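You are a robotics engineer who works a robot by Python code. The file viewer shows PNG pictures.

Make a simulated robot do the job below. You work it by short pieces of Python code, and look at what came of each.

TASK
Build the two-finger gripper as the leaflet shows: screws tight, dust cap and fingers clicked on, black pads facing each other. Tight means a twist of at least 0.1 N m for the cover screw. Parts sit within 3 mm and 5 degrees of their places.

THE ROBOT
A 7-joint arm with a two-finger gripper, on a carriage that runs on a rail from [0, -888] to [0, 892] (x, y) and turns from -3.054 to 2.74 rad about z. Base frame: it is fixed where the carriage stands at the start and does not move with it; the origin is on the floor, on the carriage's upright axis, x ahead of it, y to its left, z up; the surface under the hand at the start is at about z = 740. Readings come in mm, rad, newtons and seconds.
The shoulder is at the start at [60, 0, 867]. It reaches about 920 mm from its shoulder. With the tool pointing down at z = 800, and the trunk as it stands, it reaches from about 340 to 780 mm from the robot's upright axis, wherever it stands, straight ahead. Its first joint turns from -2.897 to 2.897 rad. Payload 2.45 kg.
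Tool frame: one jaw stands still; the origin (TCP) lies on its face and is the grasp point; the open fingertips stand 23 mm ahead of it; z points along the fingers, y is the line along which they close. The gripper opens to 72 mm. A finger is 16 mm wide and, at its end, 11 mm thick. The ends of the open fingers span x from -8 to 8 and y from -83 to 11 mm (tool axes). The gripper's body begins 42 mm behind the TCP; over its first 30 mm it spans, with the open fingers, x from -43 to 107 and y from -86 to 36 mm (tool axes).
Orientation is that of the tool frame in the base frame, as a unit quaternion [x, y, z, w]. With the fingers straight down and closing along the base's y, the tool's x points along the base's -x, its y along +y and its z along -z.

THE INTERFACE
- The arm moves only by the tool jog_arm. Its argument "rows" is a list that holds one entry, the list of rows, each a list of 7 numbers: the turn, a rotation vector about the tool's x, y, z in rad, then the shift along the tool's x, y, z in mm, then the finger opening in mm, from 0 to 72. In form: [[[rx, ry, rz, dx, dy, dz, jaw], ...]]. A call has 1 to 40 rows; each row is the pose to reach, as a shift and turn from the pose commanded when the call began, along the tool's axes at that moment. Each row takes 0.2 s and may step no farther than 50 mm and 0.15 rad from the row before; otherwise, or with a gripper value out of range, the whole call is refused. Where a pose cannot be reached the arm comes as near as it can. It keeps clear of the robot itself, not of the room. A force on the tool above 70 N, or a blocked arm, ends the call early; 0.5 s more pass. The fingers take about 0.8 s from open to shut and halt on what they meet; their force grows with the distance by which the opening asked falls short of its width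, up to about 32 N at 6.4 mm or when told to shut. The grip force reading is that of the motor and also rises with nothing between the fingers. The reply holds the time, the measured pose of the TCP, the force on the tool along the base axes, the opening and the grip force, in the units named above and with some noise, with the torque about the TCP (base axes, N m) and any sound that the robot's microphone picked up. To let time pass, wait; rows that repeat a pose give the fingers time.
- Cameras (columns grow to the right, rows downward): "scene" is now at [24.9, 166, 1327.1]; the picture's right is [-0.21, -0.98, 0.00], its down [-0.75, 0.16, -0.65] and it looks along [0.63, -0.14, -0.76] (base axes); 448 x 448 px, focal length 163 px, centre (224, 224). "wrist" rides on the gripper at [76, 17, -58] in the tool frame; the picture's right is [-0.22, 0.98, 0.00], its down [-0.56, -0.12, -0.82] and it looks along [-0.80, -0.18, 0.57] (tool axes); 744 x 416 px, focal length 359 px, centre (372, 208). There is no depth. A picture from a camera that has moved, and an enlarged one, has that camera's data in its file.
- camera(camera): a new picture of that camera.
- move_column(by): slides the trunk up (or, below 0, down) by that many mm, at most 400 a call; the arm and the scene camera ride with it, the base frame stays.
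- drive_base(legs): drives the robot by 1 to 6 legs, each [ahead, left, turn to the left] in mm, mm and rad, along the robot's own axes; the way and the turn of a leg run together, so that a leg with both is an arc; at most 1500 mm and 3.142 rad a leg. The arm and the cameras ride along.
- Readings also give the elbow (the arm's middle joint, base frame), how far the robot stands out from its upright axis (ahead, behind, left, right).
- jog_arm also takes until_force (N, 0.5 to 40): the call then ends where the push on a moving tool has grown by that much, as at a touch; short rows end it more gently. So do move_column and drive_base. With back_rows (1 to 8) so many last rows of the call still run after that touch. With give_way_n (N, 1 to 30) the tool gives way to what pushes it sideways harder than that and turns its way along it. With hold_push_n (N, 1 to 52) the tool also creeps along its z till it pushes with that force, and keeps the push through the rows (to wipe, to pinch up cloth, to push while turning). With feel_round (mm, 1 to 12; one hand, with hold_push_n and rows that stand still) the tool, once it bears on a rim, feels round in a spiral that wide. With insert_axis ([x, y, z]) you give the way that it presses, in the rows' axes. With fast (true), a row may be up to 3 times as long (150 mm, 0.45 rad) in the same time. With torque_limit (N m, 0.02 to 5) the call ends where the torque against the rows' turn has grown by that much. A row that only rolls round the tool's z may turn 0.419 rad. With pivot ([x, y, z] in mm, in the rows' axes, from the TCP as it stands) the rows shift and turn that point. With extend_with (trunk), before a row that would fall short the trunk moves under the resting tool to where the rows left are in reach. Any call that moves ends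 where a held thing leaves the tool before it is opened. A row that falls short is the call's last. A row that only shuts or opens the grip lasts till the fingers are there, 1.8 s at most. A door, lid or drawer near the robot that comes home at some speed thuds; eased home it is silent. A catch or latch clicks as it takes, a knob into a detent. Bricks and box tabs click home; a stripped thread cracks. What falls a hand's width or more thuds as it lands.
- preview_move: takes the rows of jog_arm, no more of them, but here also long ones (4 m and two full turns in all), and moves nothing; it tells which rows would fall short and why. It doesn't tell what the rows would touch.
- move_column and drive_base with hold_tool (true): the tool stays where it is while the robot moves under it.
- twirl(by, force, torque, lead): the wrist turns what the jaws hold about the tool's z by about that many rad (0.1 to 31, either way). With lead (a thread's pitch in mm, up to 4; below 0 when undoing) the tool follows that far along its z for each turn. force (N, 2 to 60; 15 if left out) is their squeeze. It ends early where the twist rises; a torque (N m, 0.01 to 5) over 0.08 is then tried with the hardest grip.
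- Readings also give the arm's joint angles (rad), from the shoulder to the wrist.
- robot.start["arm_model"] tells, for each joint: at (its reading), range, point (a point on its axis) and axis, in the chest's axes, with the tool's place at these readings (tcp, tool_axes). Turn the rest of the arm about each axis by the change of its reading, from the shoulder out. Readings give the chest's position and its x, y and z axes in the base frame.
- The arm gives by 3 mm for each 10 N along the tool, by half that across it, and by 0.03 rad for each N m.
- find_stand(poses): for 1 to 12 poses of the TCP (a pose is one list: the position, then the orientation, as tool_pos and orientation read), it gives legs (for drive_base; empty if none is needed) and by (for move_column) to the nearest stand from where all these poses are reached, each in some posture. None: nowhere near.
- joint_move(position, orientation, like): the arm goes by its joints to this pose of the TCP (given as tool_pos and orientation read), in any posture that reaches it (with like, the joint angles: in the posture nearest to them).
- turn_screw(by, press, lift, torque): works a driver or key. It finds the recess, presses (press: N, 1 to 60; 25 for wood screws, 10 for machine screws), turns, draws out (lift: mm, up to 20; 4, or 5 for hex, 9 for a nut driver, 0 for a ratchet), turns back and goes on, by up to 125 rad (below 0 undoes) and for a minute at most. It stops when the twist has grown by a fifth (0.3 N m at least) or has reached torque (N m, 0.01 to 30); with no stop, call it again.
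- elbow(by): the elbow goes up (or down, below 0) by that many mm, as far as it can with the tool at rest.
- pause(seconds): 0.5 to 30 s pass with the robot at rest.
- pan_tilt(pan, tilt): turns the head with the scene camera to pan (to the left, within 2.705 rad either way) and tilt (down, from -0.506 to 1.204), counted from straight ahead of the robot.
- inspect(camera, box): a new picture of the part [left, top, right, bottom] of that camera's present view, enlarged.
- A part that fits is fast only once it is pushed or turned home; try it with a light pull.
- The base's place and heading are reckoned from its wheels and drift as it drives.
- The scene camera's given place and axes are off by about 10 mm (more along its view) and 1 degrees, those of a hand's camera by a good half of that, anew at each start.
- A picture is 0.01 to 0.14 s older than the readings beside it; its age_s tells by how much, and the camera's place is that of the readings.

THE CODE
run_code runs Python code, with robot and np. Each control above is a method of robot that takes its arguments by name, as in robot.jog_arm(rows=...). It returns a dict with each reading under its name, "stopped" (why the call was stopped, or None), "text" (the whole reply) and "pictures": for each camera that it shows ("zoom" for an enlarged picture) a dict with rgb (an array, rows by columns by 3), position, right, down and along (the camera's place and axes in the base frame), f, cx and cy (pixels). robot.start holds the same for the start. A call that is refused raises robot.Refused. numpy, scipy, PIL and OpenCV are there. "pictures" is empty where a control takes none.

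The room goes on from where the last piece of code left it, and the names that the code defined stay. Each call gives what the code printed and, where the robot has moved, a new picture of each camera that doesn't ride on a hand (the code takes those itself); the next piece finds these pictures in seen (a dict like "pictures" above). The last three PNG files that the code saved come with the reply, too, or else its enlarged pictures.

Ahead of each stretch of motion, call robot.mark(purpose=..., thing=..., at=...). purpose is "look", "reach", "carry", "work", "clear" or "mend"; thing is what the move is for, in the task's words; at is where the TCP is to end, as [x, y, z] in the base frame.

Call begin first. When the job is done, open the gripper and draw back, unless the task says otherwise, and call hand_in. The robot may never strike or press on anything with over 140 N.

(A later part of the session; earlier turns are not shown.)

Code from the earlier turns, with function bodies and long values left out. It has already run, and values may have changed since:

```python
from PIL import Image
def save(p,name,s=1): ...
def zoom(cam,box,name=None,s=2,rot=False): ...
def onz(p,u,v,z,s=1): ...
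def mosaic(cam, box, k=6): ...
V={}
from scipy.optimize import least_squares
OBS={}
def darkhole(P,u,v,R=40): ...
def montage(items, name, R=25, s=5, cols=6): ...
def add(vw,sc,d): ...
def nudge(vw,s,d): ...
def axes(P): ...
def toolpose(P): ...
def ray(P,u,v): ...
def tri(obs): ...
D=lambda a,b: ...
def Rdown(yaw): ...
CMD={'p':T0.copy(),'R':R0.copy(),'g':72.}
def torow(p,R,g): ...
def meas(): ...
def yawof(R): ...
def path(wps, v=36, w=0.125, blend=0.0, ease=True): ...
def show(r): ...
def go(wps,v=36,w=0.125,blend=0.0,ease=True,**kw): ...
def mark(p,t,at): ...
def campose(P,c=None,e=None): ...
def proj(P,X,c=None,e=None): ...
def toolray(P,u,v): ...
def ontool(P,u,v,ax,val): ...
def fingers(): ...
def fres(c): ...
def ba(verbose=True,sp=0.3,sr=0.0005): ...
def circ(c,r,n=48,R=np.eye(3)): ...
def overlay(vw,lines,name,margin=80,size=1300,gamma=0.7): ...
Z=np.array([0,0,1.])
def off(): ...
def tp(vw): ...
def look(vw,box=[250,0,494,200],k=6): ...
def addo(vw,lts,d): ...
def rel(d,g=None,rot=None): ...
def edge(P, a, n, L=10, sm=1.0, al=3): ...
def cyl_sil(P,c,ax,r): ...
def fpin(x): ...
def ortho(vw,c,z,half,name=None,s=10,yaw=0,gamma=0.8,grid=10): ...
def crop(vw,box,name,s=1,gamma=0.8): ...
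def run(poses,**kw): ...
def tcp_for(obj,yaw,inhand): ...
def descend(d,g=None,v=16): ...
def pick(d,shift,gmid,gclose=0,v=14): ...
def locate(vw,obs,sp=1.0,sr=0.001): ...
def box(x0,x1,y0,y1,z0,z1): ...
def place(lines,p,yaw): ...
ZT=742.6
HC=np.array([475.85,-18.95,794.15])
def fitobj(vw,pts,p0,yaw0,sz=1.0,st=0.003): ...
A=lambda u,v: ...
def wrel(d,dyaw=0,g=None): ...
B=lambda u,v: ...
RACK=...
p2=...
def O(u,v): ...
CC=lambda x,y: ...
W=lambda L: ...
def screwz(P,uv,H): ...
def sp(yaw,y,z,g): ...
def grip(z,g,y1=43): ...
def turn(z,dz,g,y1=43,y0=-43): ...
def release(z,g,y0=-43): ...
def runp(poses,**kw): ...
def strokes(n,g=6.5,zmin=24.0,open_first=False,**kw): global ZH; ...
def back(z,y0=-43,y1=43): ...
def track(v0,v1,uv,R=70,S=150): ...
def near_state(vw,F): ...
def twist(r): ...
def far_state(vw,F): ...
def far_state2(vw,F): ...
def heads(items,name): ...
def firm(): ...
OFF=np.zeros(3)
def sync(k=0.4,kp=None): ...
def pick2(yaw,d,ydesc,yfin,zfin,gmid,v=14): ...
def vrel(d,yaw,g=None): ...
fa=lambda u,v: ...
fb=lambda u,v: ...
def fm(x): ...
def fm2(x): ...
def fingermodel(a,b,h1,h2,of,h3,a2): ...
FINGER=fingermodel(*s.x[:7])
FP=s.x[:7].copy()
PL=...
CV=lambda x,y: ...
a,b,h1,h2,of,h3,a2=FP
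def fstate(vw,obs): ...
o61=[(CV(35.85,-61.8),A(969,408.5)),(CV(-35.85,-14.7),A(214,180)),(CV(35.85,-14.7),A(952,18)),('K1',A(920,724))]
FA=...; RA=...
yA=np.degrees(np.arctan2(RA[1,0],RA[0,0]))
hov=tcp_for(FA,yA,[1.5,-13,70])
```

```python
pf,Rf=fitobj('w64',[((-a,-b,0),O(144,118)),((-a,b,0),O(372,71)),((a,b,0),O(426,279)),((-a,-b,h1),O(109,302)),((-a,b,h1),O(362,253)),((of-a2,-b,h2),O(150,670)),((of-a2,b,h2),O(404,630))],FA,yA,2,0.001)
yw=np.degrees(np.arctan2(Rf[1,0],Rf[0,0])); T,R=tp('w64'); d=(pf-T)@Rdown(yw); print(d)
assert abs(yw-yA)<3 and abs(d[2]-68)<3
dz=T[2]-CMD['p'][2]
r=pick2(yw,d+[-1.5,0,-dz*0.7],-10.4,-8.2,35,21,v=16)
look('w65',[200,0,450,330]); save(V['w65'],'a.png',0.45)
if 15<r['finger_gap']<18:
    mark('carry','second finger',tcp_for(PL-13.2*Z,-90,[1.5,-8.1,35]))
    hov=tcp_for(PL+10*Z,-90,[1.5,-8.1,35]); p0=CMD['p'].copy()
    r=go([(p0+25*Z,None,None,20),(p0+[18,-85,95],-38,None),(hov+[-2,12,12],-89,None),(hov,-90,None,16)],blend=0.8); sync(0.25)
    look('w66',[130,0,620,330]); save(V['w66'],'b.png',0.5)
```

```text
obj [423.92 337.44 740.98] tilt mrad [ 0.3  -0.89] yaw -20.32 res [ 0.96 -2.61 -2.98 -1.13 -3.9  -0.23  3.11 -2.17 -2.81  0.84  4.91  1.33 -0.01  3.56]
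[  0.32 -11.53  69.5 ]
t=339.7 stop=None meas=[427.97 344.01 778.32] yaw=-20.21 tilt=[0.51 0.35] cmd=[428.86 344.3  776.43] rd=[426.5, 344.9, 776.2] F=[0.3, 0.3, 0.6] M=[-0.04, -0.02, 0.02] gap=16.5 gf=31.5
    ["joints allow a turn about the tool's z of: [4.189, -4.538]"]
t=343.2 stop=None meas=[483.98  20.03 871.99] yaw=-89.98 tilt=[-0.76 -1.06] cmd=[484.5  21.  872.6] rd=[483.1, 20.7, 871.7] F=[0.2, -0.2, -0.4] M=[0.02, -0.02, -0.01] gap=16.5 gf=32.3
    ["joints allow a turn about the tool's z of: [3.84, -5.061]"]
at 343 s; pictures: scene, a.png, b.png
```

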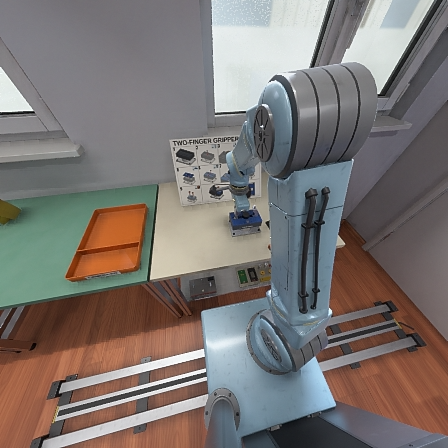

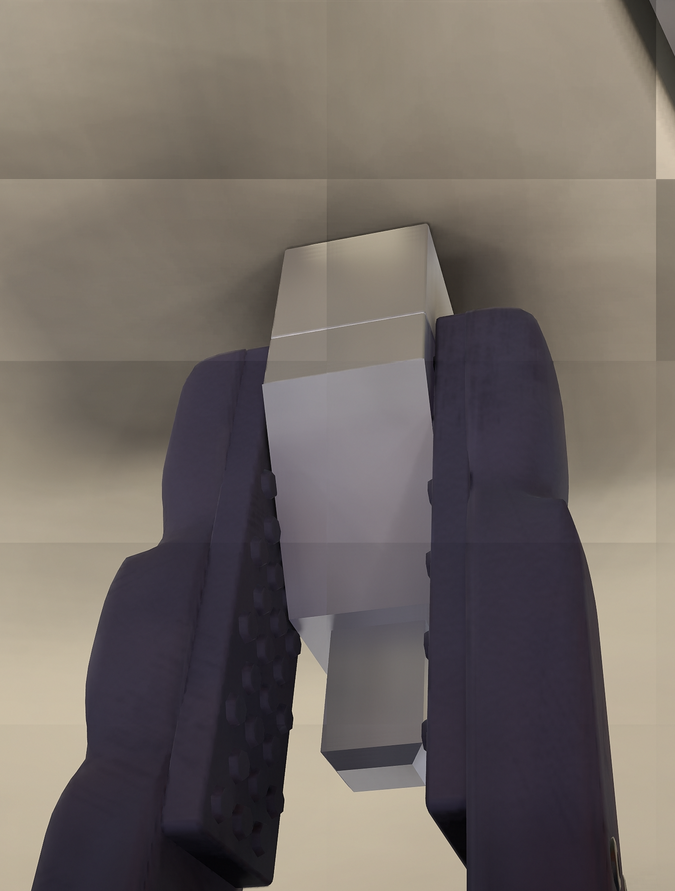

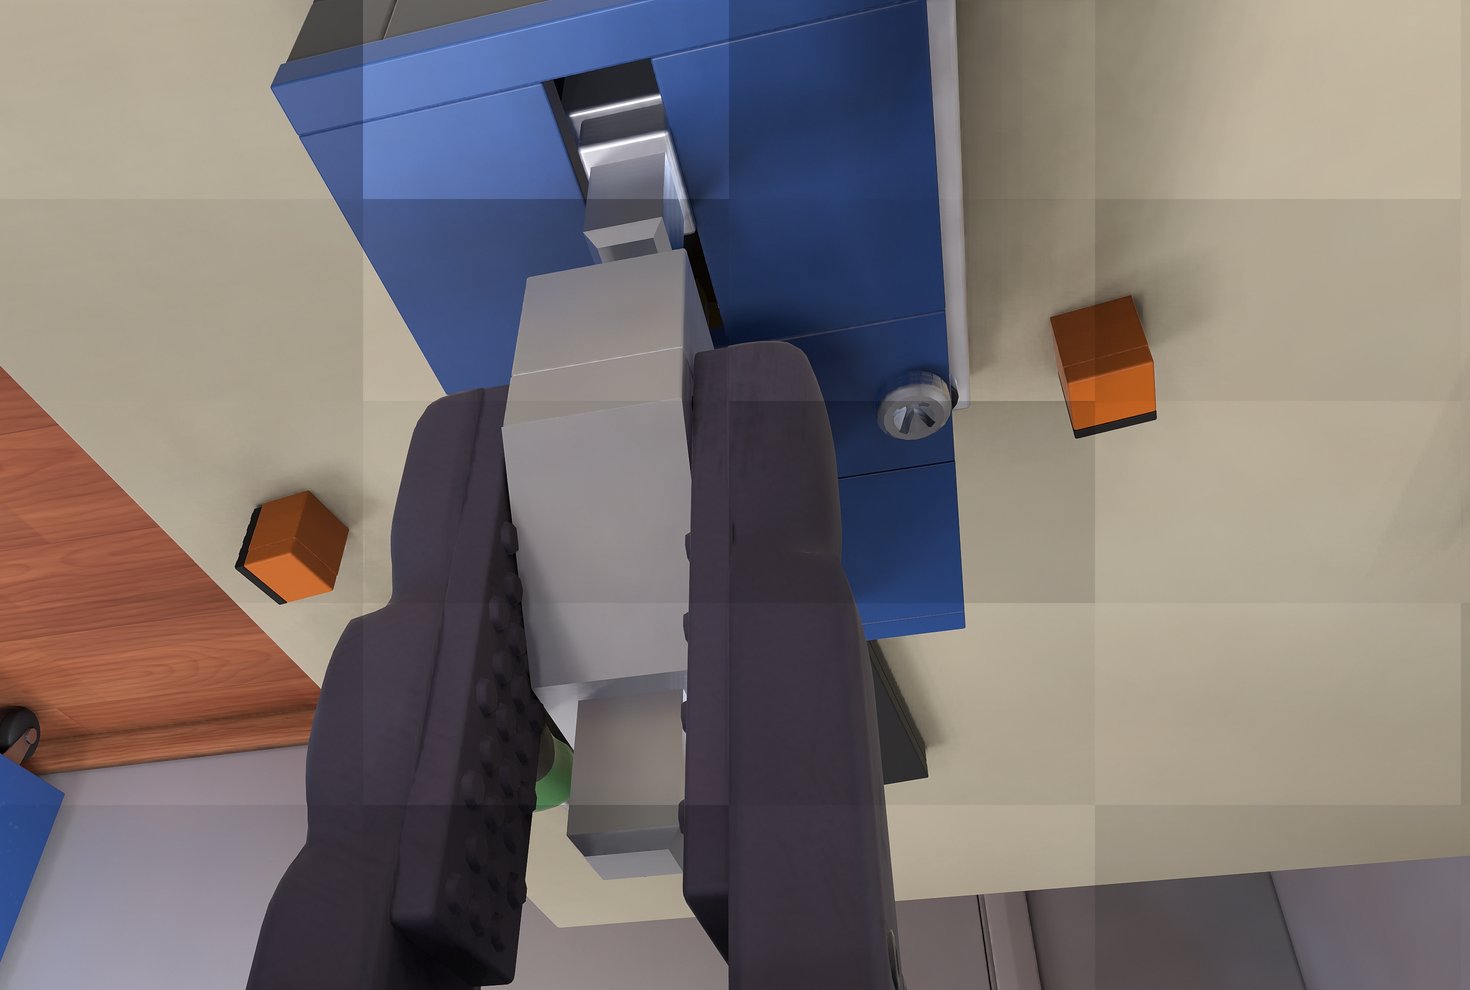

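```python
P=V['w66']
T,R=locate('w66',[(CV(-35.85,61.8),A(270,87)),(CV(35.85,-61.8),A(965.5,628.5)),(CV(35.85,14.7),A(945.5,311)),('K1',A(928.5,777))])
pp,Rp=fitobj('w66',[((4.5,4.5,31.8),A(583.5,232.5)),((4.5,-4.5,31.8),A(662,217.5)),((4.5,4.5,19.3),A(591,168.5)),((4.5,-4.5,19.3),A(665,153))],p2+0.3*Z,90,0.01,0.0001)
pf,Rf=fitobj('w66',[((-a,-b,0),A(526.5,278)),((-a,b,0),A(685,248)),((-a,-b,h1),A(502,428)),((-a,b,h1),A(680,398)),((of-a2,-b,h2),A(532,687))],PL+8.5*Z,-90,1,0.007)
print('post',(pp+33.4*Z-T)@R,'socket',(pf-T)@R, 'delta',(pp+33.4*Z-pf)@Rdown(-90),T-CMD['p']); sockA=(pf-T)@R
overlay('w66',place(FINGER,pf,Rf)+place(RACK[12:25],pp,Rp),'b.png',60,1400)
```

```text
w66 e [ 0.2  -1.2  -0.17 -1.38 -0.67 -0.83] res [ 0.75 -1.   -1.16  0.08  0.3   0.6   0.23  0.21]
obj [476.45  21.82 794.45] tilt mrad [-0.  0.] yaw 90.02 res [-0.33  0.95 -0.28  0.32  0.21 -0.89  0.44 -0.36]
obj [475.76  20.39 836.11] tilt mrad [-5.29  0.73] yaw -90.65 res [ 2.6  -2.68 -3.18  1.62  2.3  -3.98 -3.08  1.34  1.45  3.48]
post [ 3.16 -7.7  44.06] socket [ 1.71 -8.4  35.8 ] delta [1.42 0.7  8.26] [-0.21 -1.99 -0.53]
b.png w66 origin 946 152 scale 0.6743
at 343 s; pictures: b.png
```

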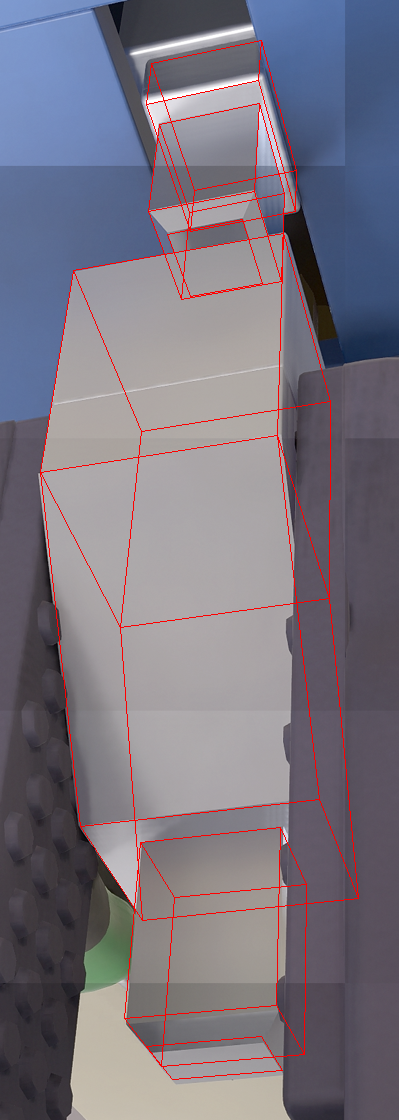

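```python
r=run([vrel([0.9,0.3,2],-90)]+[vrel([1.4,0.4,z],-89.8) for z in [4.5,7,9.5,12,15,18,20.5,22.5,24,25.5,27,28.5]],until_force=11)
look('w67',[130,0,620,330]); save(V['w67'],'b.png',0.5)
if 'snap' in r['text']:
    mark('work','second finger',CMD['p'])
    r=run([rel([0,0,z]) for z in [-1,-2,-2]])
```

```text
t=346.5 stop=stopped in row 13: the force on the tool changed by as much as was asked; the commanded pose now lies on the row's line, as far along as the tool got meas=[485.52  22.08 849.42] yaw=-89.90 tilt=[-0.35 -1.48] cmd=[484.77  22.16 843.95] rd=[484.0, 24.1, 847.6] F=[-0.7, 1.0, 0.7] M=[0.0, 0.0, 0.0] gap=16.5 gf=32.3
    ["joints allow a turn about the tool's z of: [3.84, -5.061]", 'heard: snap', "stopped in row 13: the force on the tool changed by as much as was asked; the commanded pose now lies on the row's line, as far along as the tool got"]
   CMD-> [484.77  22.16 849.42] -89.8
t=347.2 stop=None meas=[484.04  20.95 849.02] yaw=-89.95 tilt=[-2.19 -2.41] cmd=[484.77  22.16 851.42] rd=[484.1, 22.1, 848.2] F=[-1.7, -0.1, -3.9] M=[-0.01, 0.01, 0.02] gap=16.5 gf=32.0
    ["joints allow a turn about the tool's z of: [3.84, -5.061]"]
at 347 s; pictures: scene, b.png
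```

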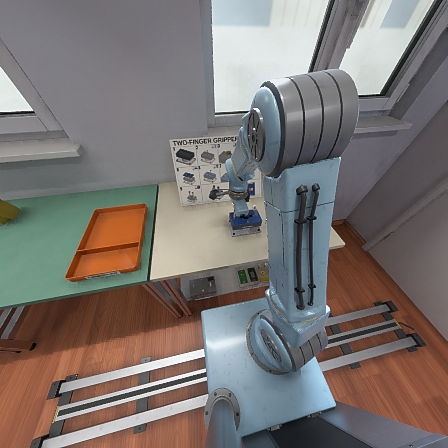

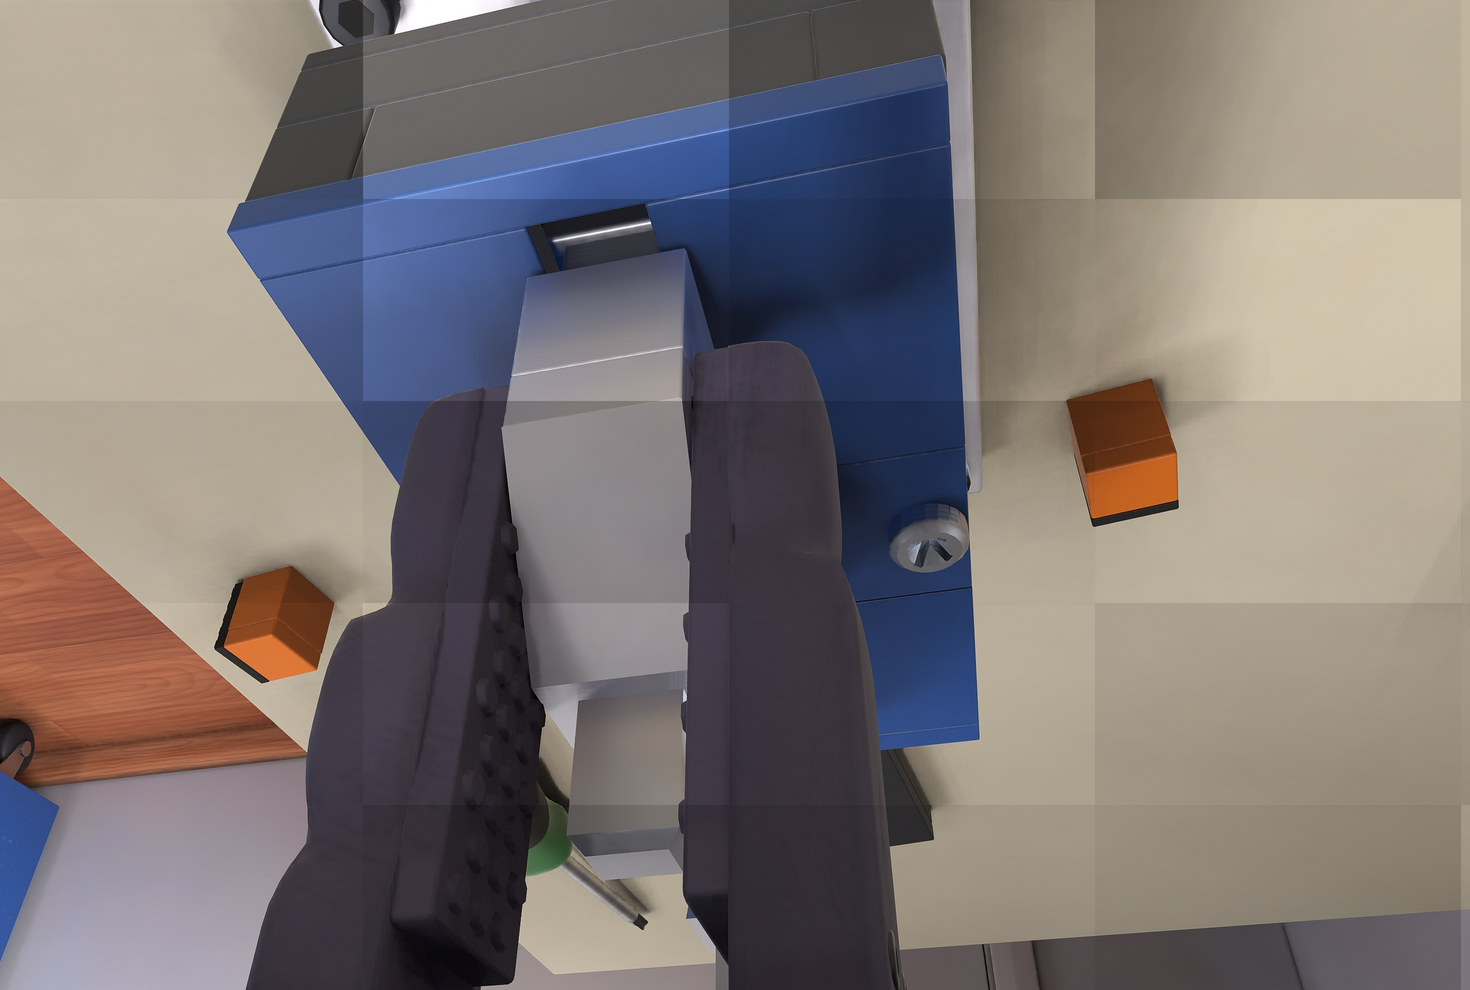

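```python
locate('w67',[(CV(-35.85,61.8),A(226,233)),(CV(35.85,-61.8),A(980,740)),(CV(35.85,61.8),A(947.5,83)),('K1',A(934,840))])
def padmodel(a,b,h): return box(-a,a,-b,b,0,h)+box(a,a+2.8,-b,b,0,h)
def pm(x):
    a,b,h=x[:3]; r=[]
    obs2=[('w67',(-a,-b,0),A(1066,401)),('w67',(-a,b,0),A(1153,378)),('w67',(-a,-b,h),A(1087,474)),('w67',(-a,b,h),A(1177.5,453)),('w67',(a,-b,h),A(1091,518.5)),('w67',(a,b,h),A(1178.5,499)),
          ('w61',(-a,-b,h),A(1123,63)),('w61',(-a,b,h),A(1255,19)),('w61',(a,-b,h),A(1126,155)),('w61',(a,b,h),A(1252,117))]
    obs1=[('w2',(-a,b,h),OBS[('w2','p1a')]),('w2',(-a,-b,h),OBS[('w2','p1b')]),('w2',(a,b,h),(1507/.45,86/.45)),('w2',(-a,b,0),(1349/.45,66/.45)),('w60',(-a,-b,0),A(97,218)),('w60',(-a,b,0),A(161,286)),('w60',(-a,b,h),A(130,350))]
    for ob,q in [(obs2,x[3:6]),(obs1,x[6:9])]:
        for vw,m,uv in ob: r+=list((proj(V[vw],place([np.array(m)],[q[0],q[1],ZT],q[2])[0])-uv)/2)
    return r
s=least_squares(pm,[7,8.3,20.5,563,-68,-82,348,-95,189]); print(s.x,np.abs(s.fun).mean())
pa,pb,ph=s.x[:3]; PAD=padmodel(pa,pb,ph); P2=np.r_[s.x[3:5],ZT]; y2=s.x[5]; P1=np.r_[s.x[6:8],ZT]; y1=s.x[8]
overlay('w61',place(PAD,P2,y2),'a.png',40,700); overlay('w2',place(PAD,P1,y1),'b.png',40,700)
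print('leaflet foot',onz(V['w1'],750,495,ZT,0.4),onz(V['w1'],1595,525,ZT,0.4))
ortho('s50',P1,ZT+18,(50,75),'c.png',s=8)
print(robot.preview_move(rows=[[torow(CMD['p']+55*Z,Rdown(-90),30),torow([530,-20,905],Rdown(10),30),torow(P2+140*Z,Rdown(y2+180),30),torow(P2+26*Z,Rdown(y2+180),30)]])['text'])
```

```text
w67 e [-0.96 -0.74 -0.38 -0.73 -0.98 -1.15] res [ 0.63 -1.51 -1.99  0.85  1.21  0.55  0.44 -0.05]
[  7.16   8.46  20.23 548.72 -75.85 -82.36 348.25 -95.3  189.13] 0.6186239401731588
a.png w61 origin 2143 0 scale 1.466
b.png w2 origin 2959 0 scale 1.0916
leaflet foot [ 659.47 -165.25  742.6 ] [665.56 256.72 742.6 ]
every row is in reach
at 347 s; pictures: scene, a.png, b.png, c.png
```

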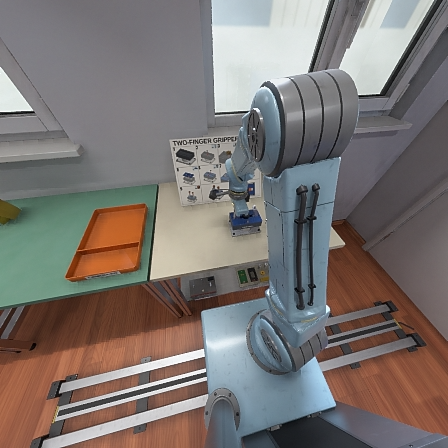

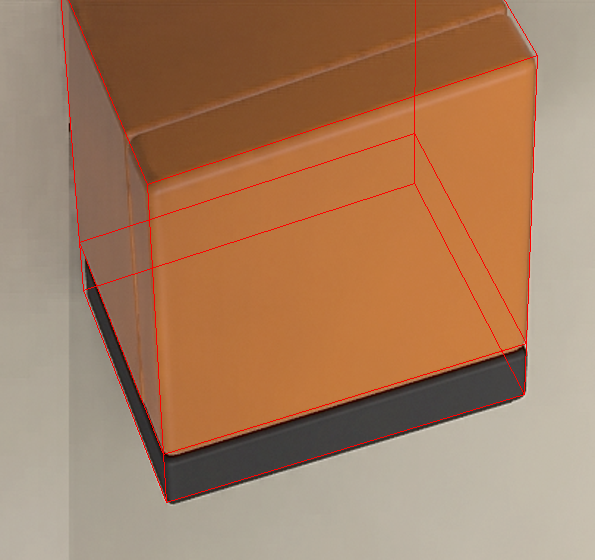

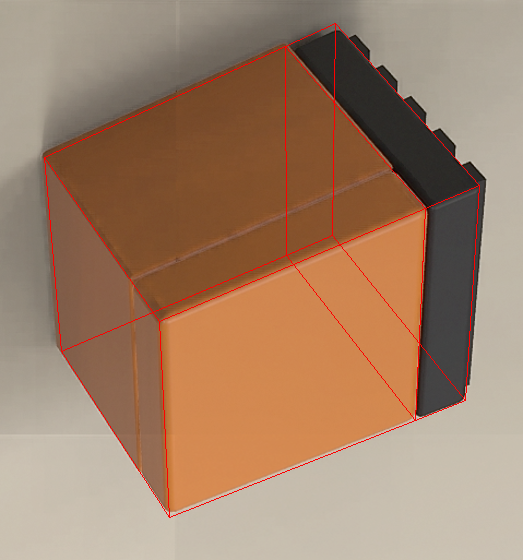

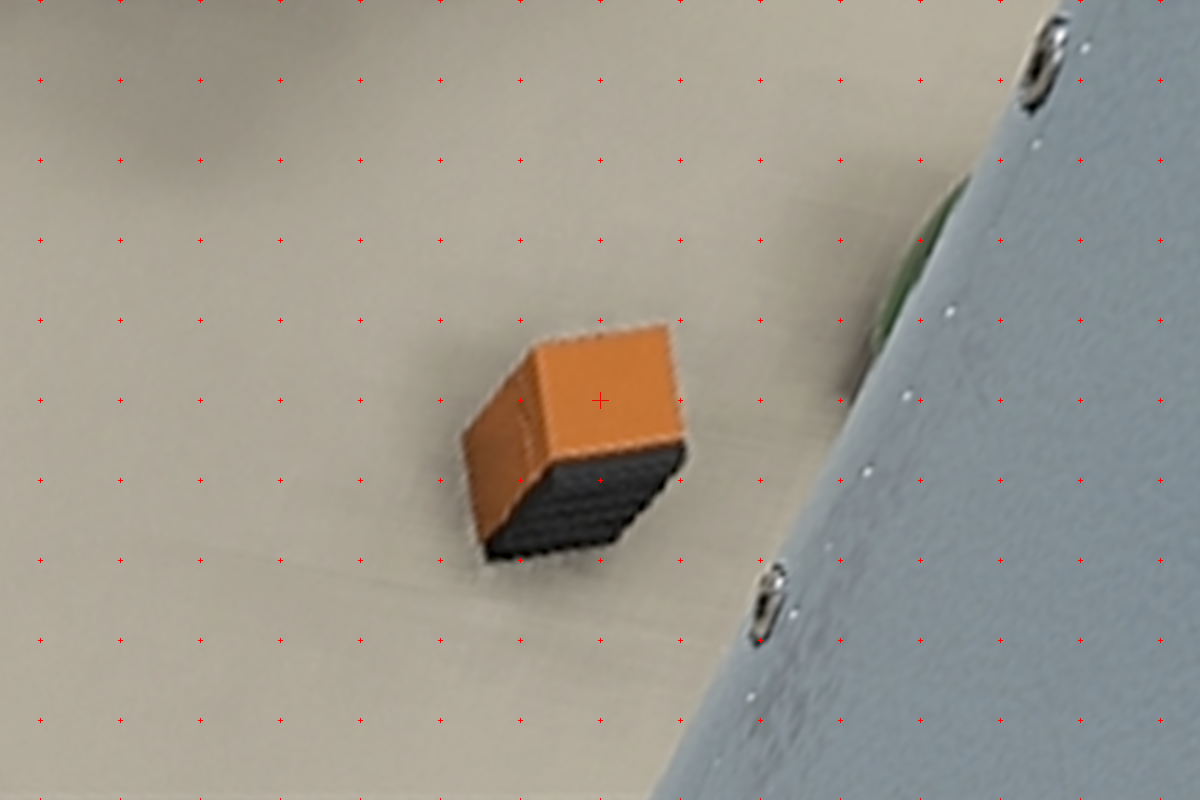

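```python
CMD['p']=CMD['p']+[-0.1,-0.5,-0.5]
mark('clear','second finger',CMD['p']+55*Z)
run([rel([0,0,1.6],0),rel([0,0,1.6],22),rel([0,2,1],27),rel([0,4,-8],28),rel([0,4,-26],28),rel([0,4,-46],28),rel([0,6,-58],27)]); sync(0.3)
yw=y2+180
mark('reach','pad',tcp_for(P2,yw,[0,-8.2,32.5]))
hov=tcp_for(P2,yw,[0,-10.8,56])
r=go([([540,-50,903],20,25),(hov+[2,2,50],yw-3,25),(hov,yw,25,18)],w=0.14,blend=0.8); sync(0.3)
look('w68',[180,0,620,270])
lts=overlay('w68',place(PAD,P2,y2),'b.png',100,1100); save(V['w68'],'a.png',0.5)
```

```text
t=349.2 stop=None meas=[491.02  21.63 909.52] yaw=-89.84 tilt=[-3.22 -2.19] cmd=[490.67  21.68 908.92] rd=[490.2, 23.1, 907.5] F=[0.0, -0.4, 0.5] M=[0.0, -0.02, -0.01] gap=27.2 gf=0.0
    ["joints allow a turn about the tool's z of: [3.84, -4.538]"]
t=355.1 stop=None meas=[537.98 -74.46 797.99] yaw=97.90 tilt=[-2.09 -1.21] cmd=[538.01 -77.28 798.6 ] rd=[537.1, -75.6, 796.5] F=[0.0, -0.7, -0.1] M=[0.0, -0.02, -0.01] gap=24.2 gf=0.0
    ["joints allow a turn about the tool's z of: [6.283, -1.571]"]
b.png w68 origin 594 146 scale 1.2055
at 355 s; pictures: scene, b.png, a.png
```

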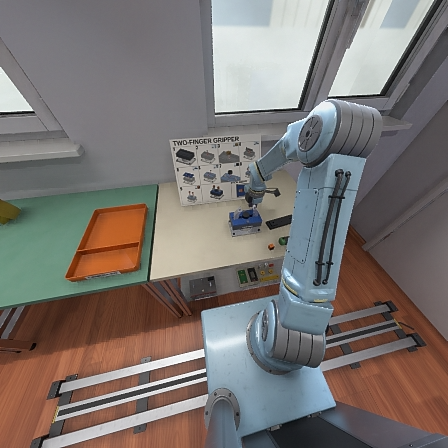

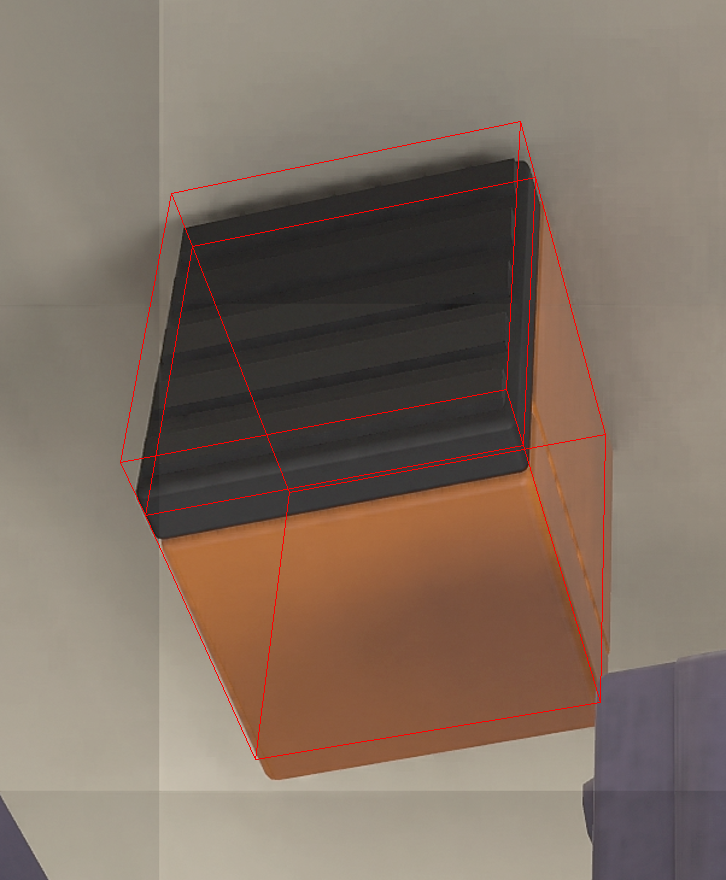

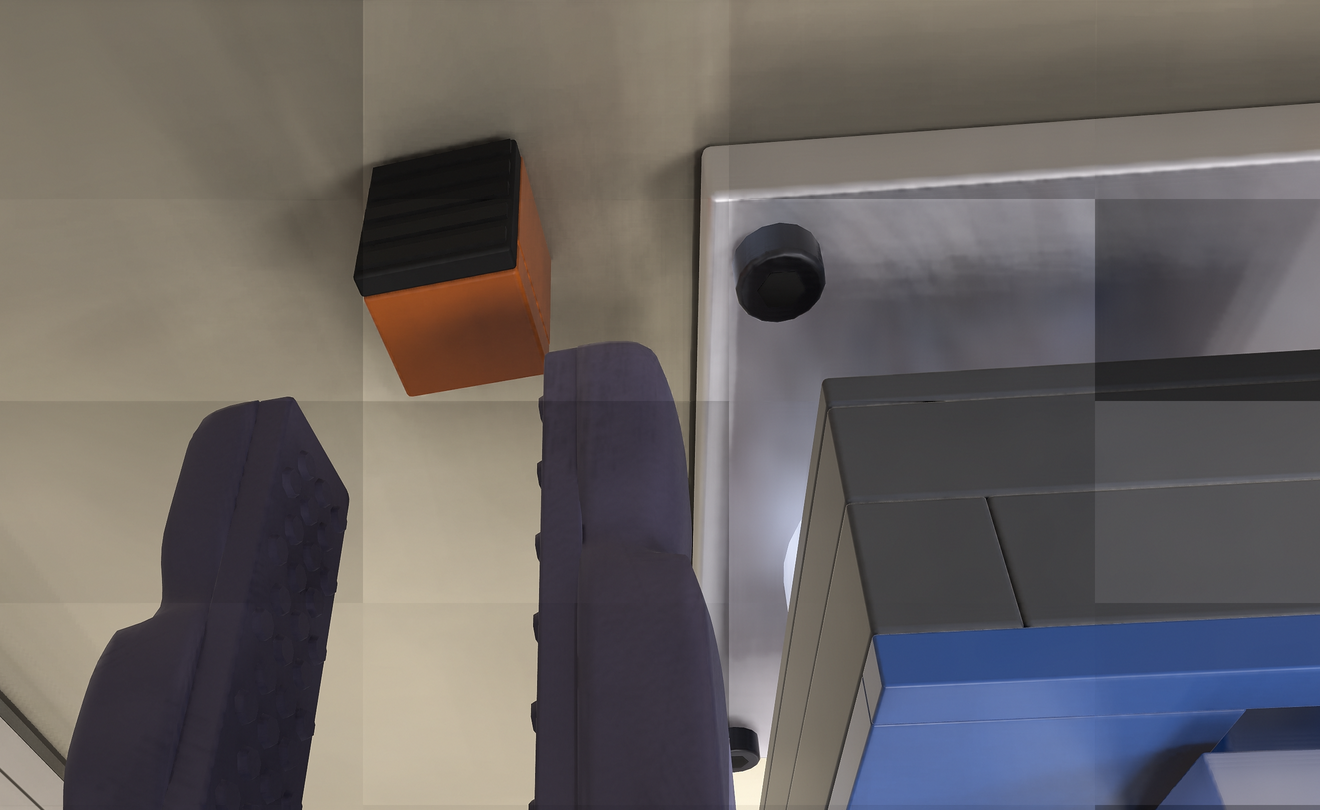

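```python
print(CMD, meas(), yw, P2,y2,P1,y1, pa,pb,ph)
print(len(PAD)); print(PAD)
```

```text
{'p': array([538.  , -76.43, 798.42]), 'R': array([[ 0.13, -0.99, -0.  ],
       [-0.99, -0.13, -0.  ],
       [ 0.  ,  0.  , -1.  ]]), 'g': 25.0} (array([537.98, -74.46, 797.99]), array([[ 0.14, -0.99, -0.  ],
       [-0.99, -0.14, -0.  ],
       [ 0.  ,  0.  , -1.  ]])) 97.63548222139919 [548.72 -75.85 742.6 ] -82.36451777860081 [348.25 -95.3  742.6 ] 189.13157034953494 7.162030717194711 8.461597739108663 20.234920154599738
12
[array([[-7.16, -8.46,  0.  ],
       [ 7.16, -8.46,  0.  ],
       [ 7.16,  8.46,  0.  ],
       [-7.16,  8.46,  0.  ],
       [-7.16, -8.46,  0.  ]]), array([[-7.16, -8.46, 20.23],
       [ 7.16, -8.46, 20.23],
       [ 7.16,  8.46, 20.23],
       [-7.16,  8.46, 20.23],
       [-7.16, -8.46, 20.23]]), array([[-7.16, -8.46,  0.  ],
       [-7.16, -8.46, 20.23]]), array([[ 7.16, -8.46,  0.  ],
       [ 7.16, -8.46, 20.23]]), array([[ 7.16,  8.46,  0.  ],
       [ 7.16,  8.46, 20.23]]), array([[-7.16,  8.46,  0.  ],
       [-7.16,  8.46, 20.23]]), array([[ 7.16, -8.46,  0.  ],
       [ 9.96, -8.46,  0.  ],
       [ 9.96,  8.46,  0.  ],
       [ 7.16,  8.46,  0.  ],
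       [ 7.16, -8.46,  0.  ]]), array([[ 7.16, -8.46, 20.23],
       [ 9.96, -8.46, 20.23],
       [ 9.96,  8.46, 20.23],
       [ 7.16,  8.46, 20.23],
       [ 7.16, -8.46, 20.23]]), array([[ 7.16, -8.46,  0.  ],
       [ 7.16, -8.46, 20.23]]), array([[ 9.96, -8.46,  0.  ],
       [ 9.96, -8.46, 20.23]]), array([[ 9.96,  8.46,  0.  ],
       [ 9.96,  8.46, 20.23]]), array([[ 7.16,  8.46,  0.  ],
       [ 7.16,  8.46, 20.23]])]
at 355 s; pictures: none, as the robot has not moved
```

```python
p2,R2=fitobj('w68',[((pa,pb,ph),O(160,541)),((pa,-pb,ph),O(529,471)),((-pa,pb,ph),O(269,782)),((-pa,-pb,0),O(613,455))],P2,y2,sz=0.6)
T,R=tp('w68'); print(T,yawof(R),R.T@(p2-T), Rdown(yw).T@(p2-T))
lts=overlay('w68',place(PAD,p2,R2),'a.png',margin=200)
s=robot.camera(camera='scene')['pictures']['scene']; Image.fromarray(s['rgb']).resize((1344,1344),Image.BICUBIC).save('b.png')
w=robot.camera(camera='wrist')['pictures']['wrist']; Image.fromarray(w['rgb']).resize((1488,832),Image.BICUBIC).save('c.png')
```

```text
obj [548.5  -74.28 742.31] tilt mrad [0.4 0.1] yaw -81.79 res [-1.5   1.17  1.31 -0.14  0.03 -0.97  0.15 -0.01]
[537.98 -74.46 797.99] 97.89522969317981 [  1.22 -10.57  55.66] [  1.22 -10.45  55.68]
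a.png w68 origin 505 69 scale 1.1255
at 355 s; pictures: a.png, b.png, c.png
```

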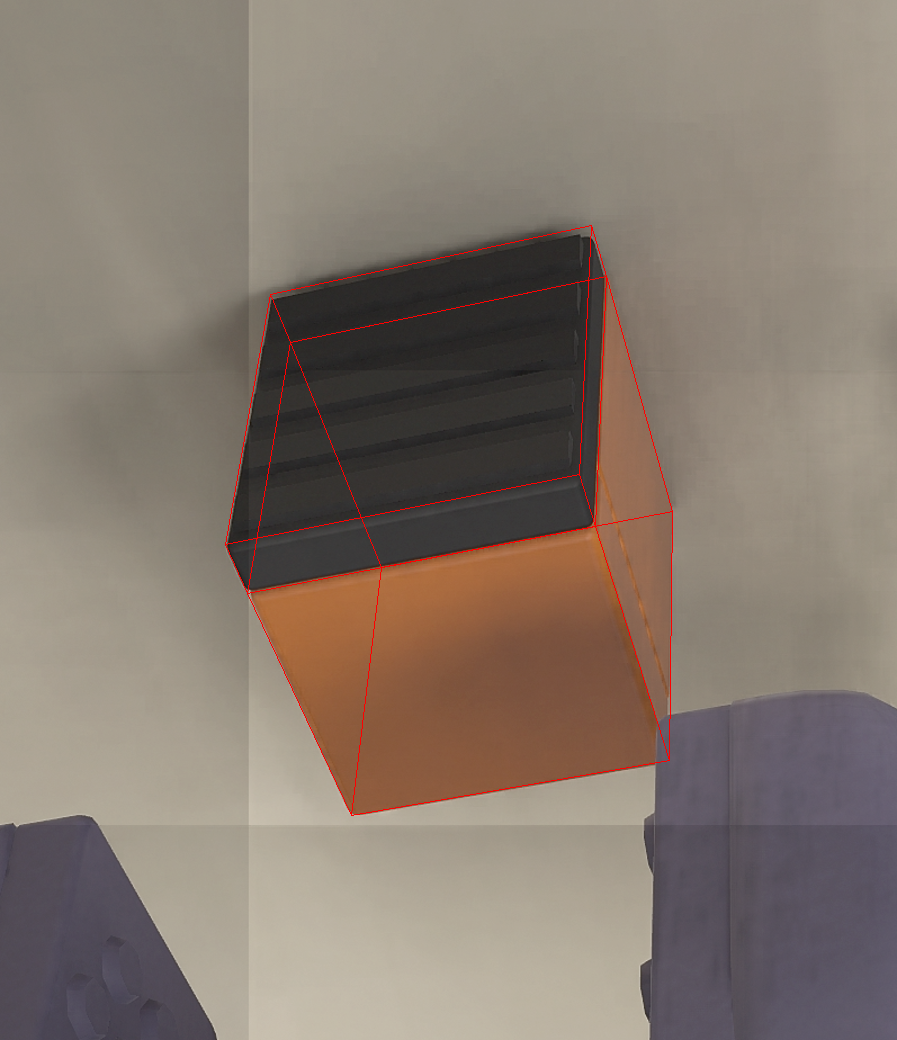

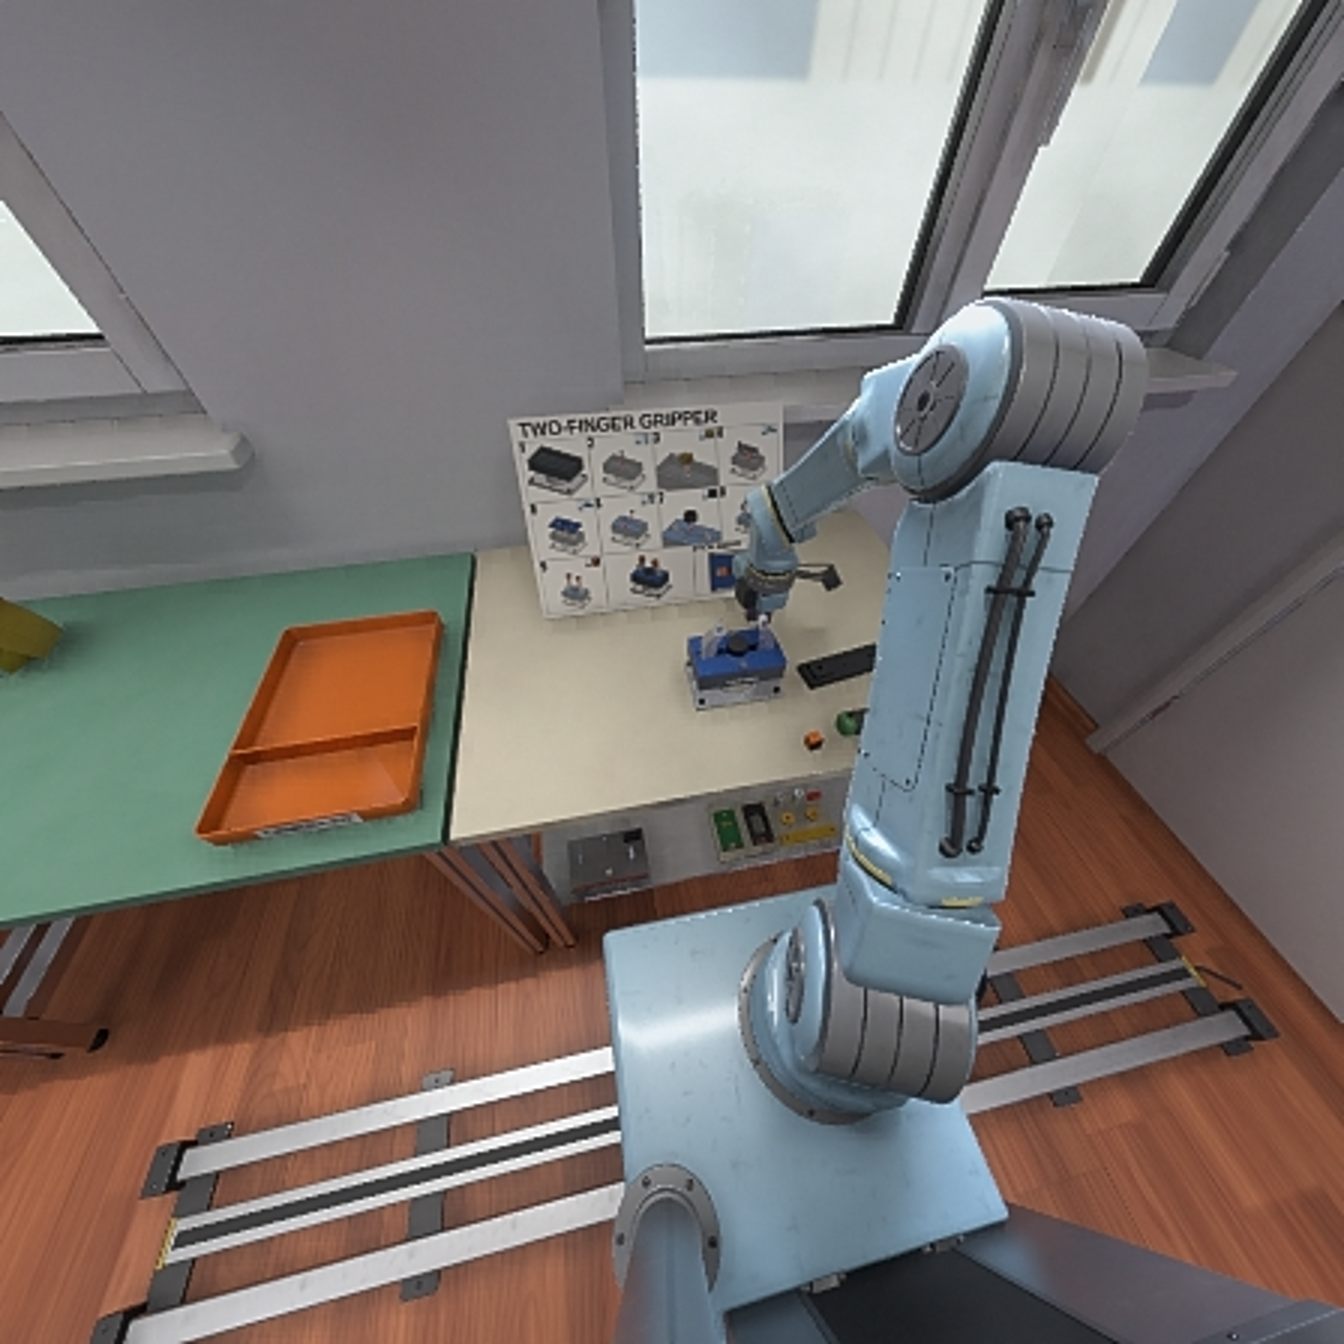

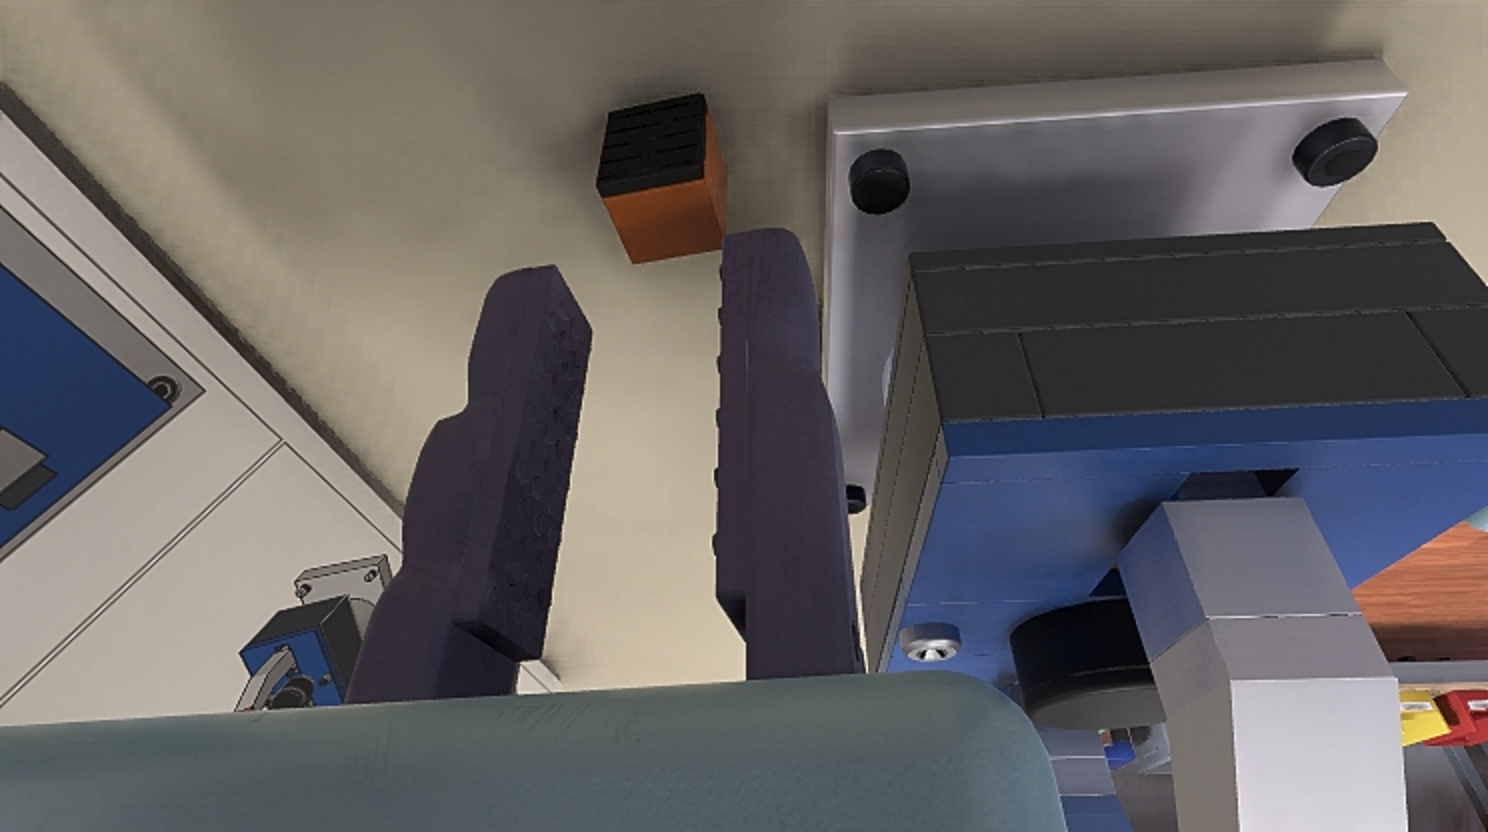

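```python
yw=98.0
d=Rdown(yw).T@(p2-T); print(d)
mark('reach','pad',tcp_for(p2,yw,[0,-8.2,32.5]))
r=pick2(yw,d,-10.4,-8.2,32.5,21)
look('w69',[250,0,494,200]); T,R=tp('w69'); print(R.T@(p2-T))
lts=overlay('w69',place(PAD,T+R@[0,-8.2,32.5],yawof(R)+180),'a.png',margin=200)
```

```text
[  1.29 -10.45  55.68]
t=356.9 stop=None meas=[541.43 -76.26 774.41] yaw=97.81 tilt=[-1.4  -1.06] cmd=[540.4  -77.4  775.24] rd=[540.1, -74.8, 773.7] F=[1.2, 0.3, 0.0] M=[-0.02, 0.01, 0.0] gap=16.0 gf=31.9
    ["joints allow a turn about the tool's z of: [6.283, -1.571]"]
[-1.03 -7.32 32.09]
a.png w69 origin 85 339 scale 1.2079
at 357 s; pictures: scene, a.png
```

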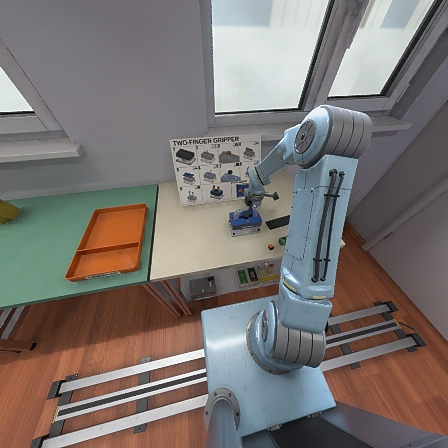

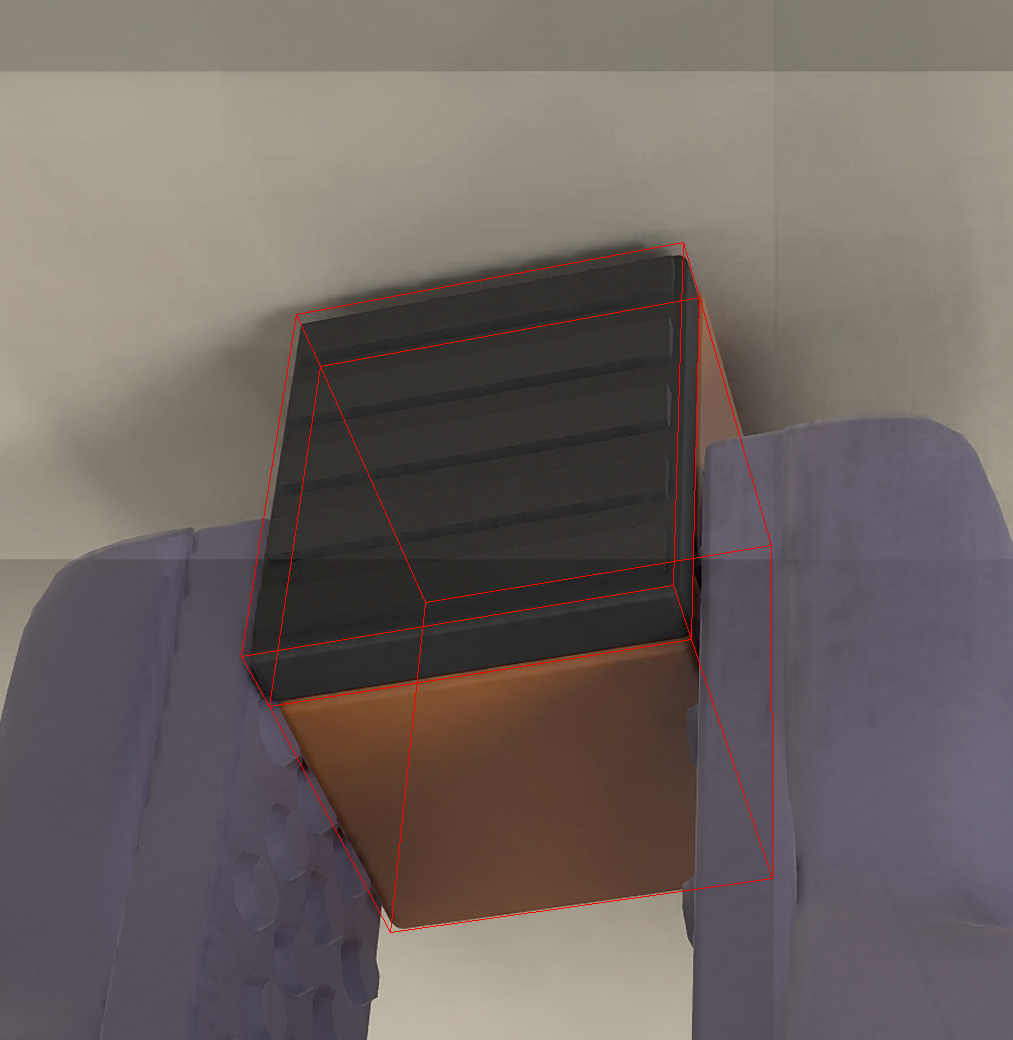

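```python
IH=np.array([0,-8.1,32.5])
tgt=tcp_for([476.3,10,880.5],90,IH); print(tgt,OFF)
mark('carry','pad',tcp_for([476.3,10,856.5],90,IH))
c=CMD['p']
r=go([(np.r_[c[0]+2,c[1],860],None,None),(np.r_[c[0]-6,c[1]+10,922],96,None),(tgt-OFF+[0,0,9],90,None),(tgt-OFF,90,None,12)],blend=0.5)
look('w70',[220,0,560,230]); T,R=tp('w70')
print(FP)
lts=overlay('w70',place(PAD,T+R@IH,yawof(R)+180)+place(FINGER,[476.4,22.2,814.4],-90),'a.png',margin=100)
save(V['w70'],'b.png',0.6)
```

```text
[468.2  10.  913. ] [0. 0. 0.]
t=359.3 stop=None meas=[468.62  10.63 913.7 ] yaw=90.33 tilt=[ 1.03 -2.92] cmd=[468.2  10.  913. ] rd=[466.4, 10.7, 912.0] F=[0.2, -0.4, -0.2] M=[0.0, 0.0, 0.03] gap=16.0 gf=31.3
    ["joints allow a turn about the tool's z of: [6.283, -1.745]"]
[ 8.48  8.34 21.97 42.09 12.3  56.8   6.88]
a.png w70 origin 366 14 scale 0.8696
at 359 s; pictures: scene, a.png, b.png
```

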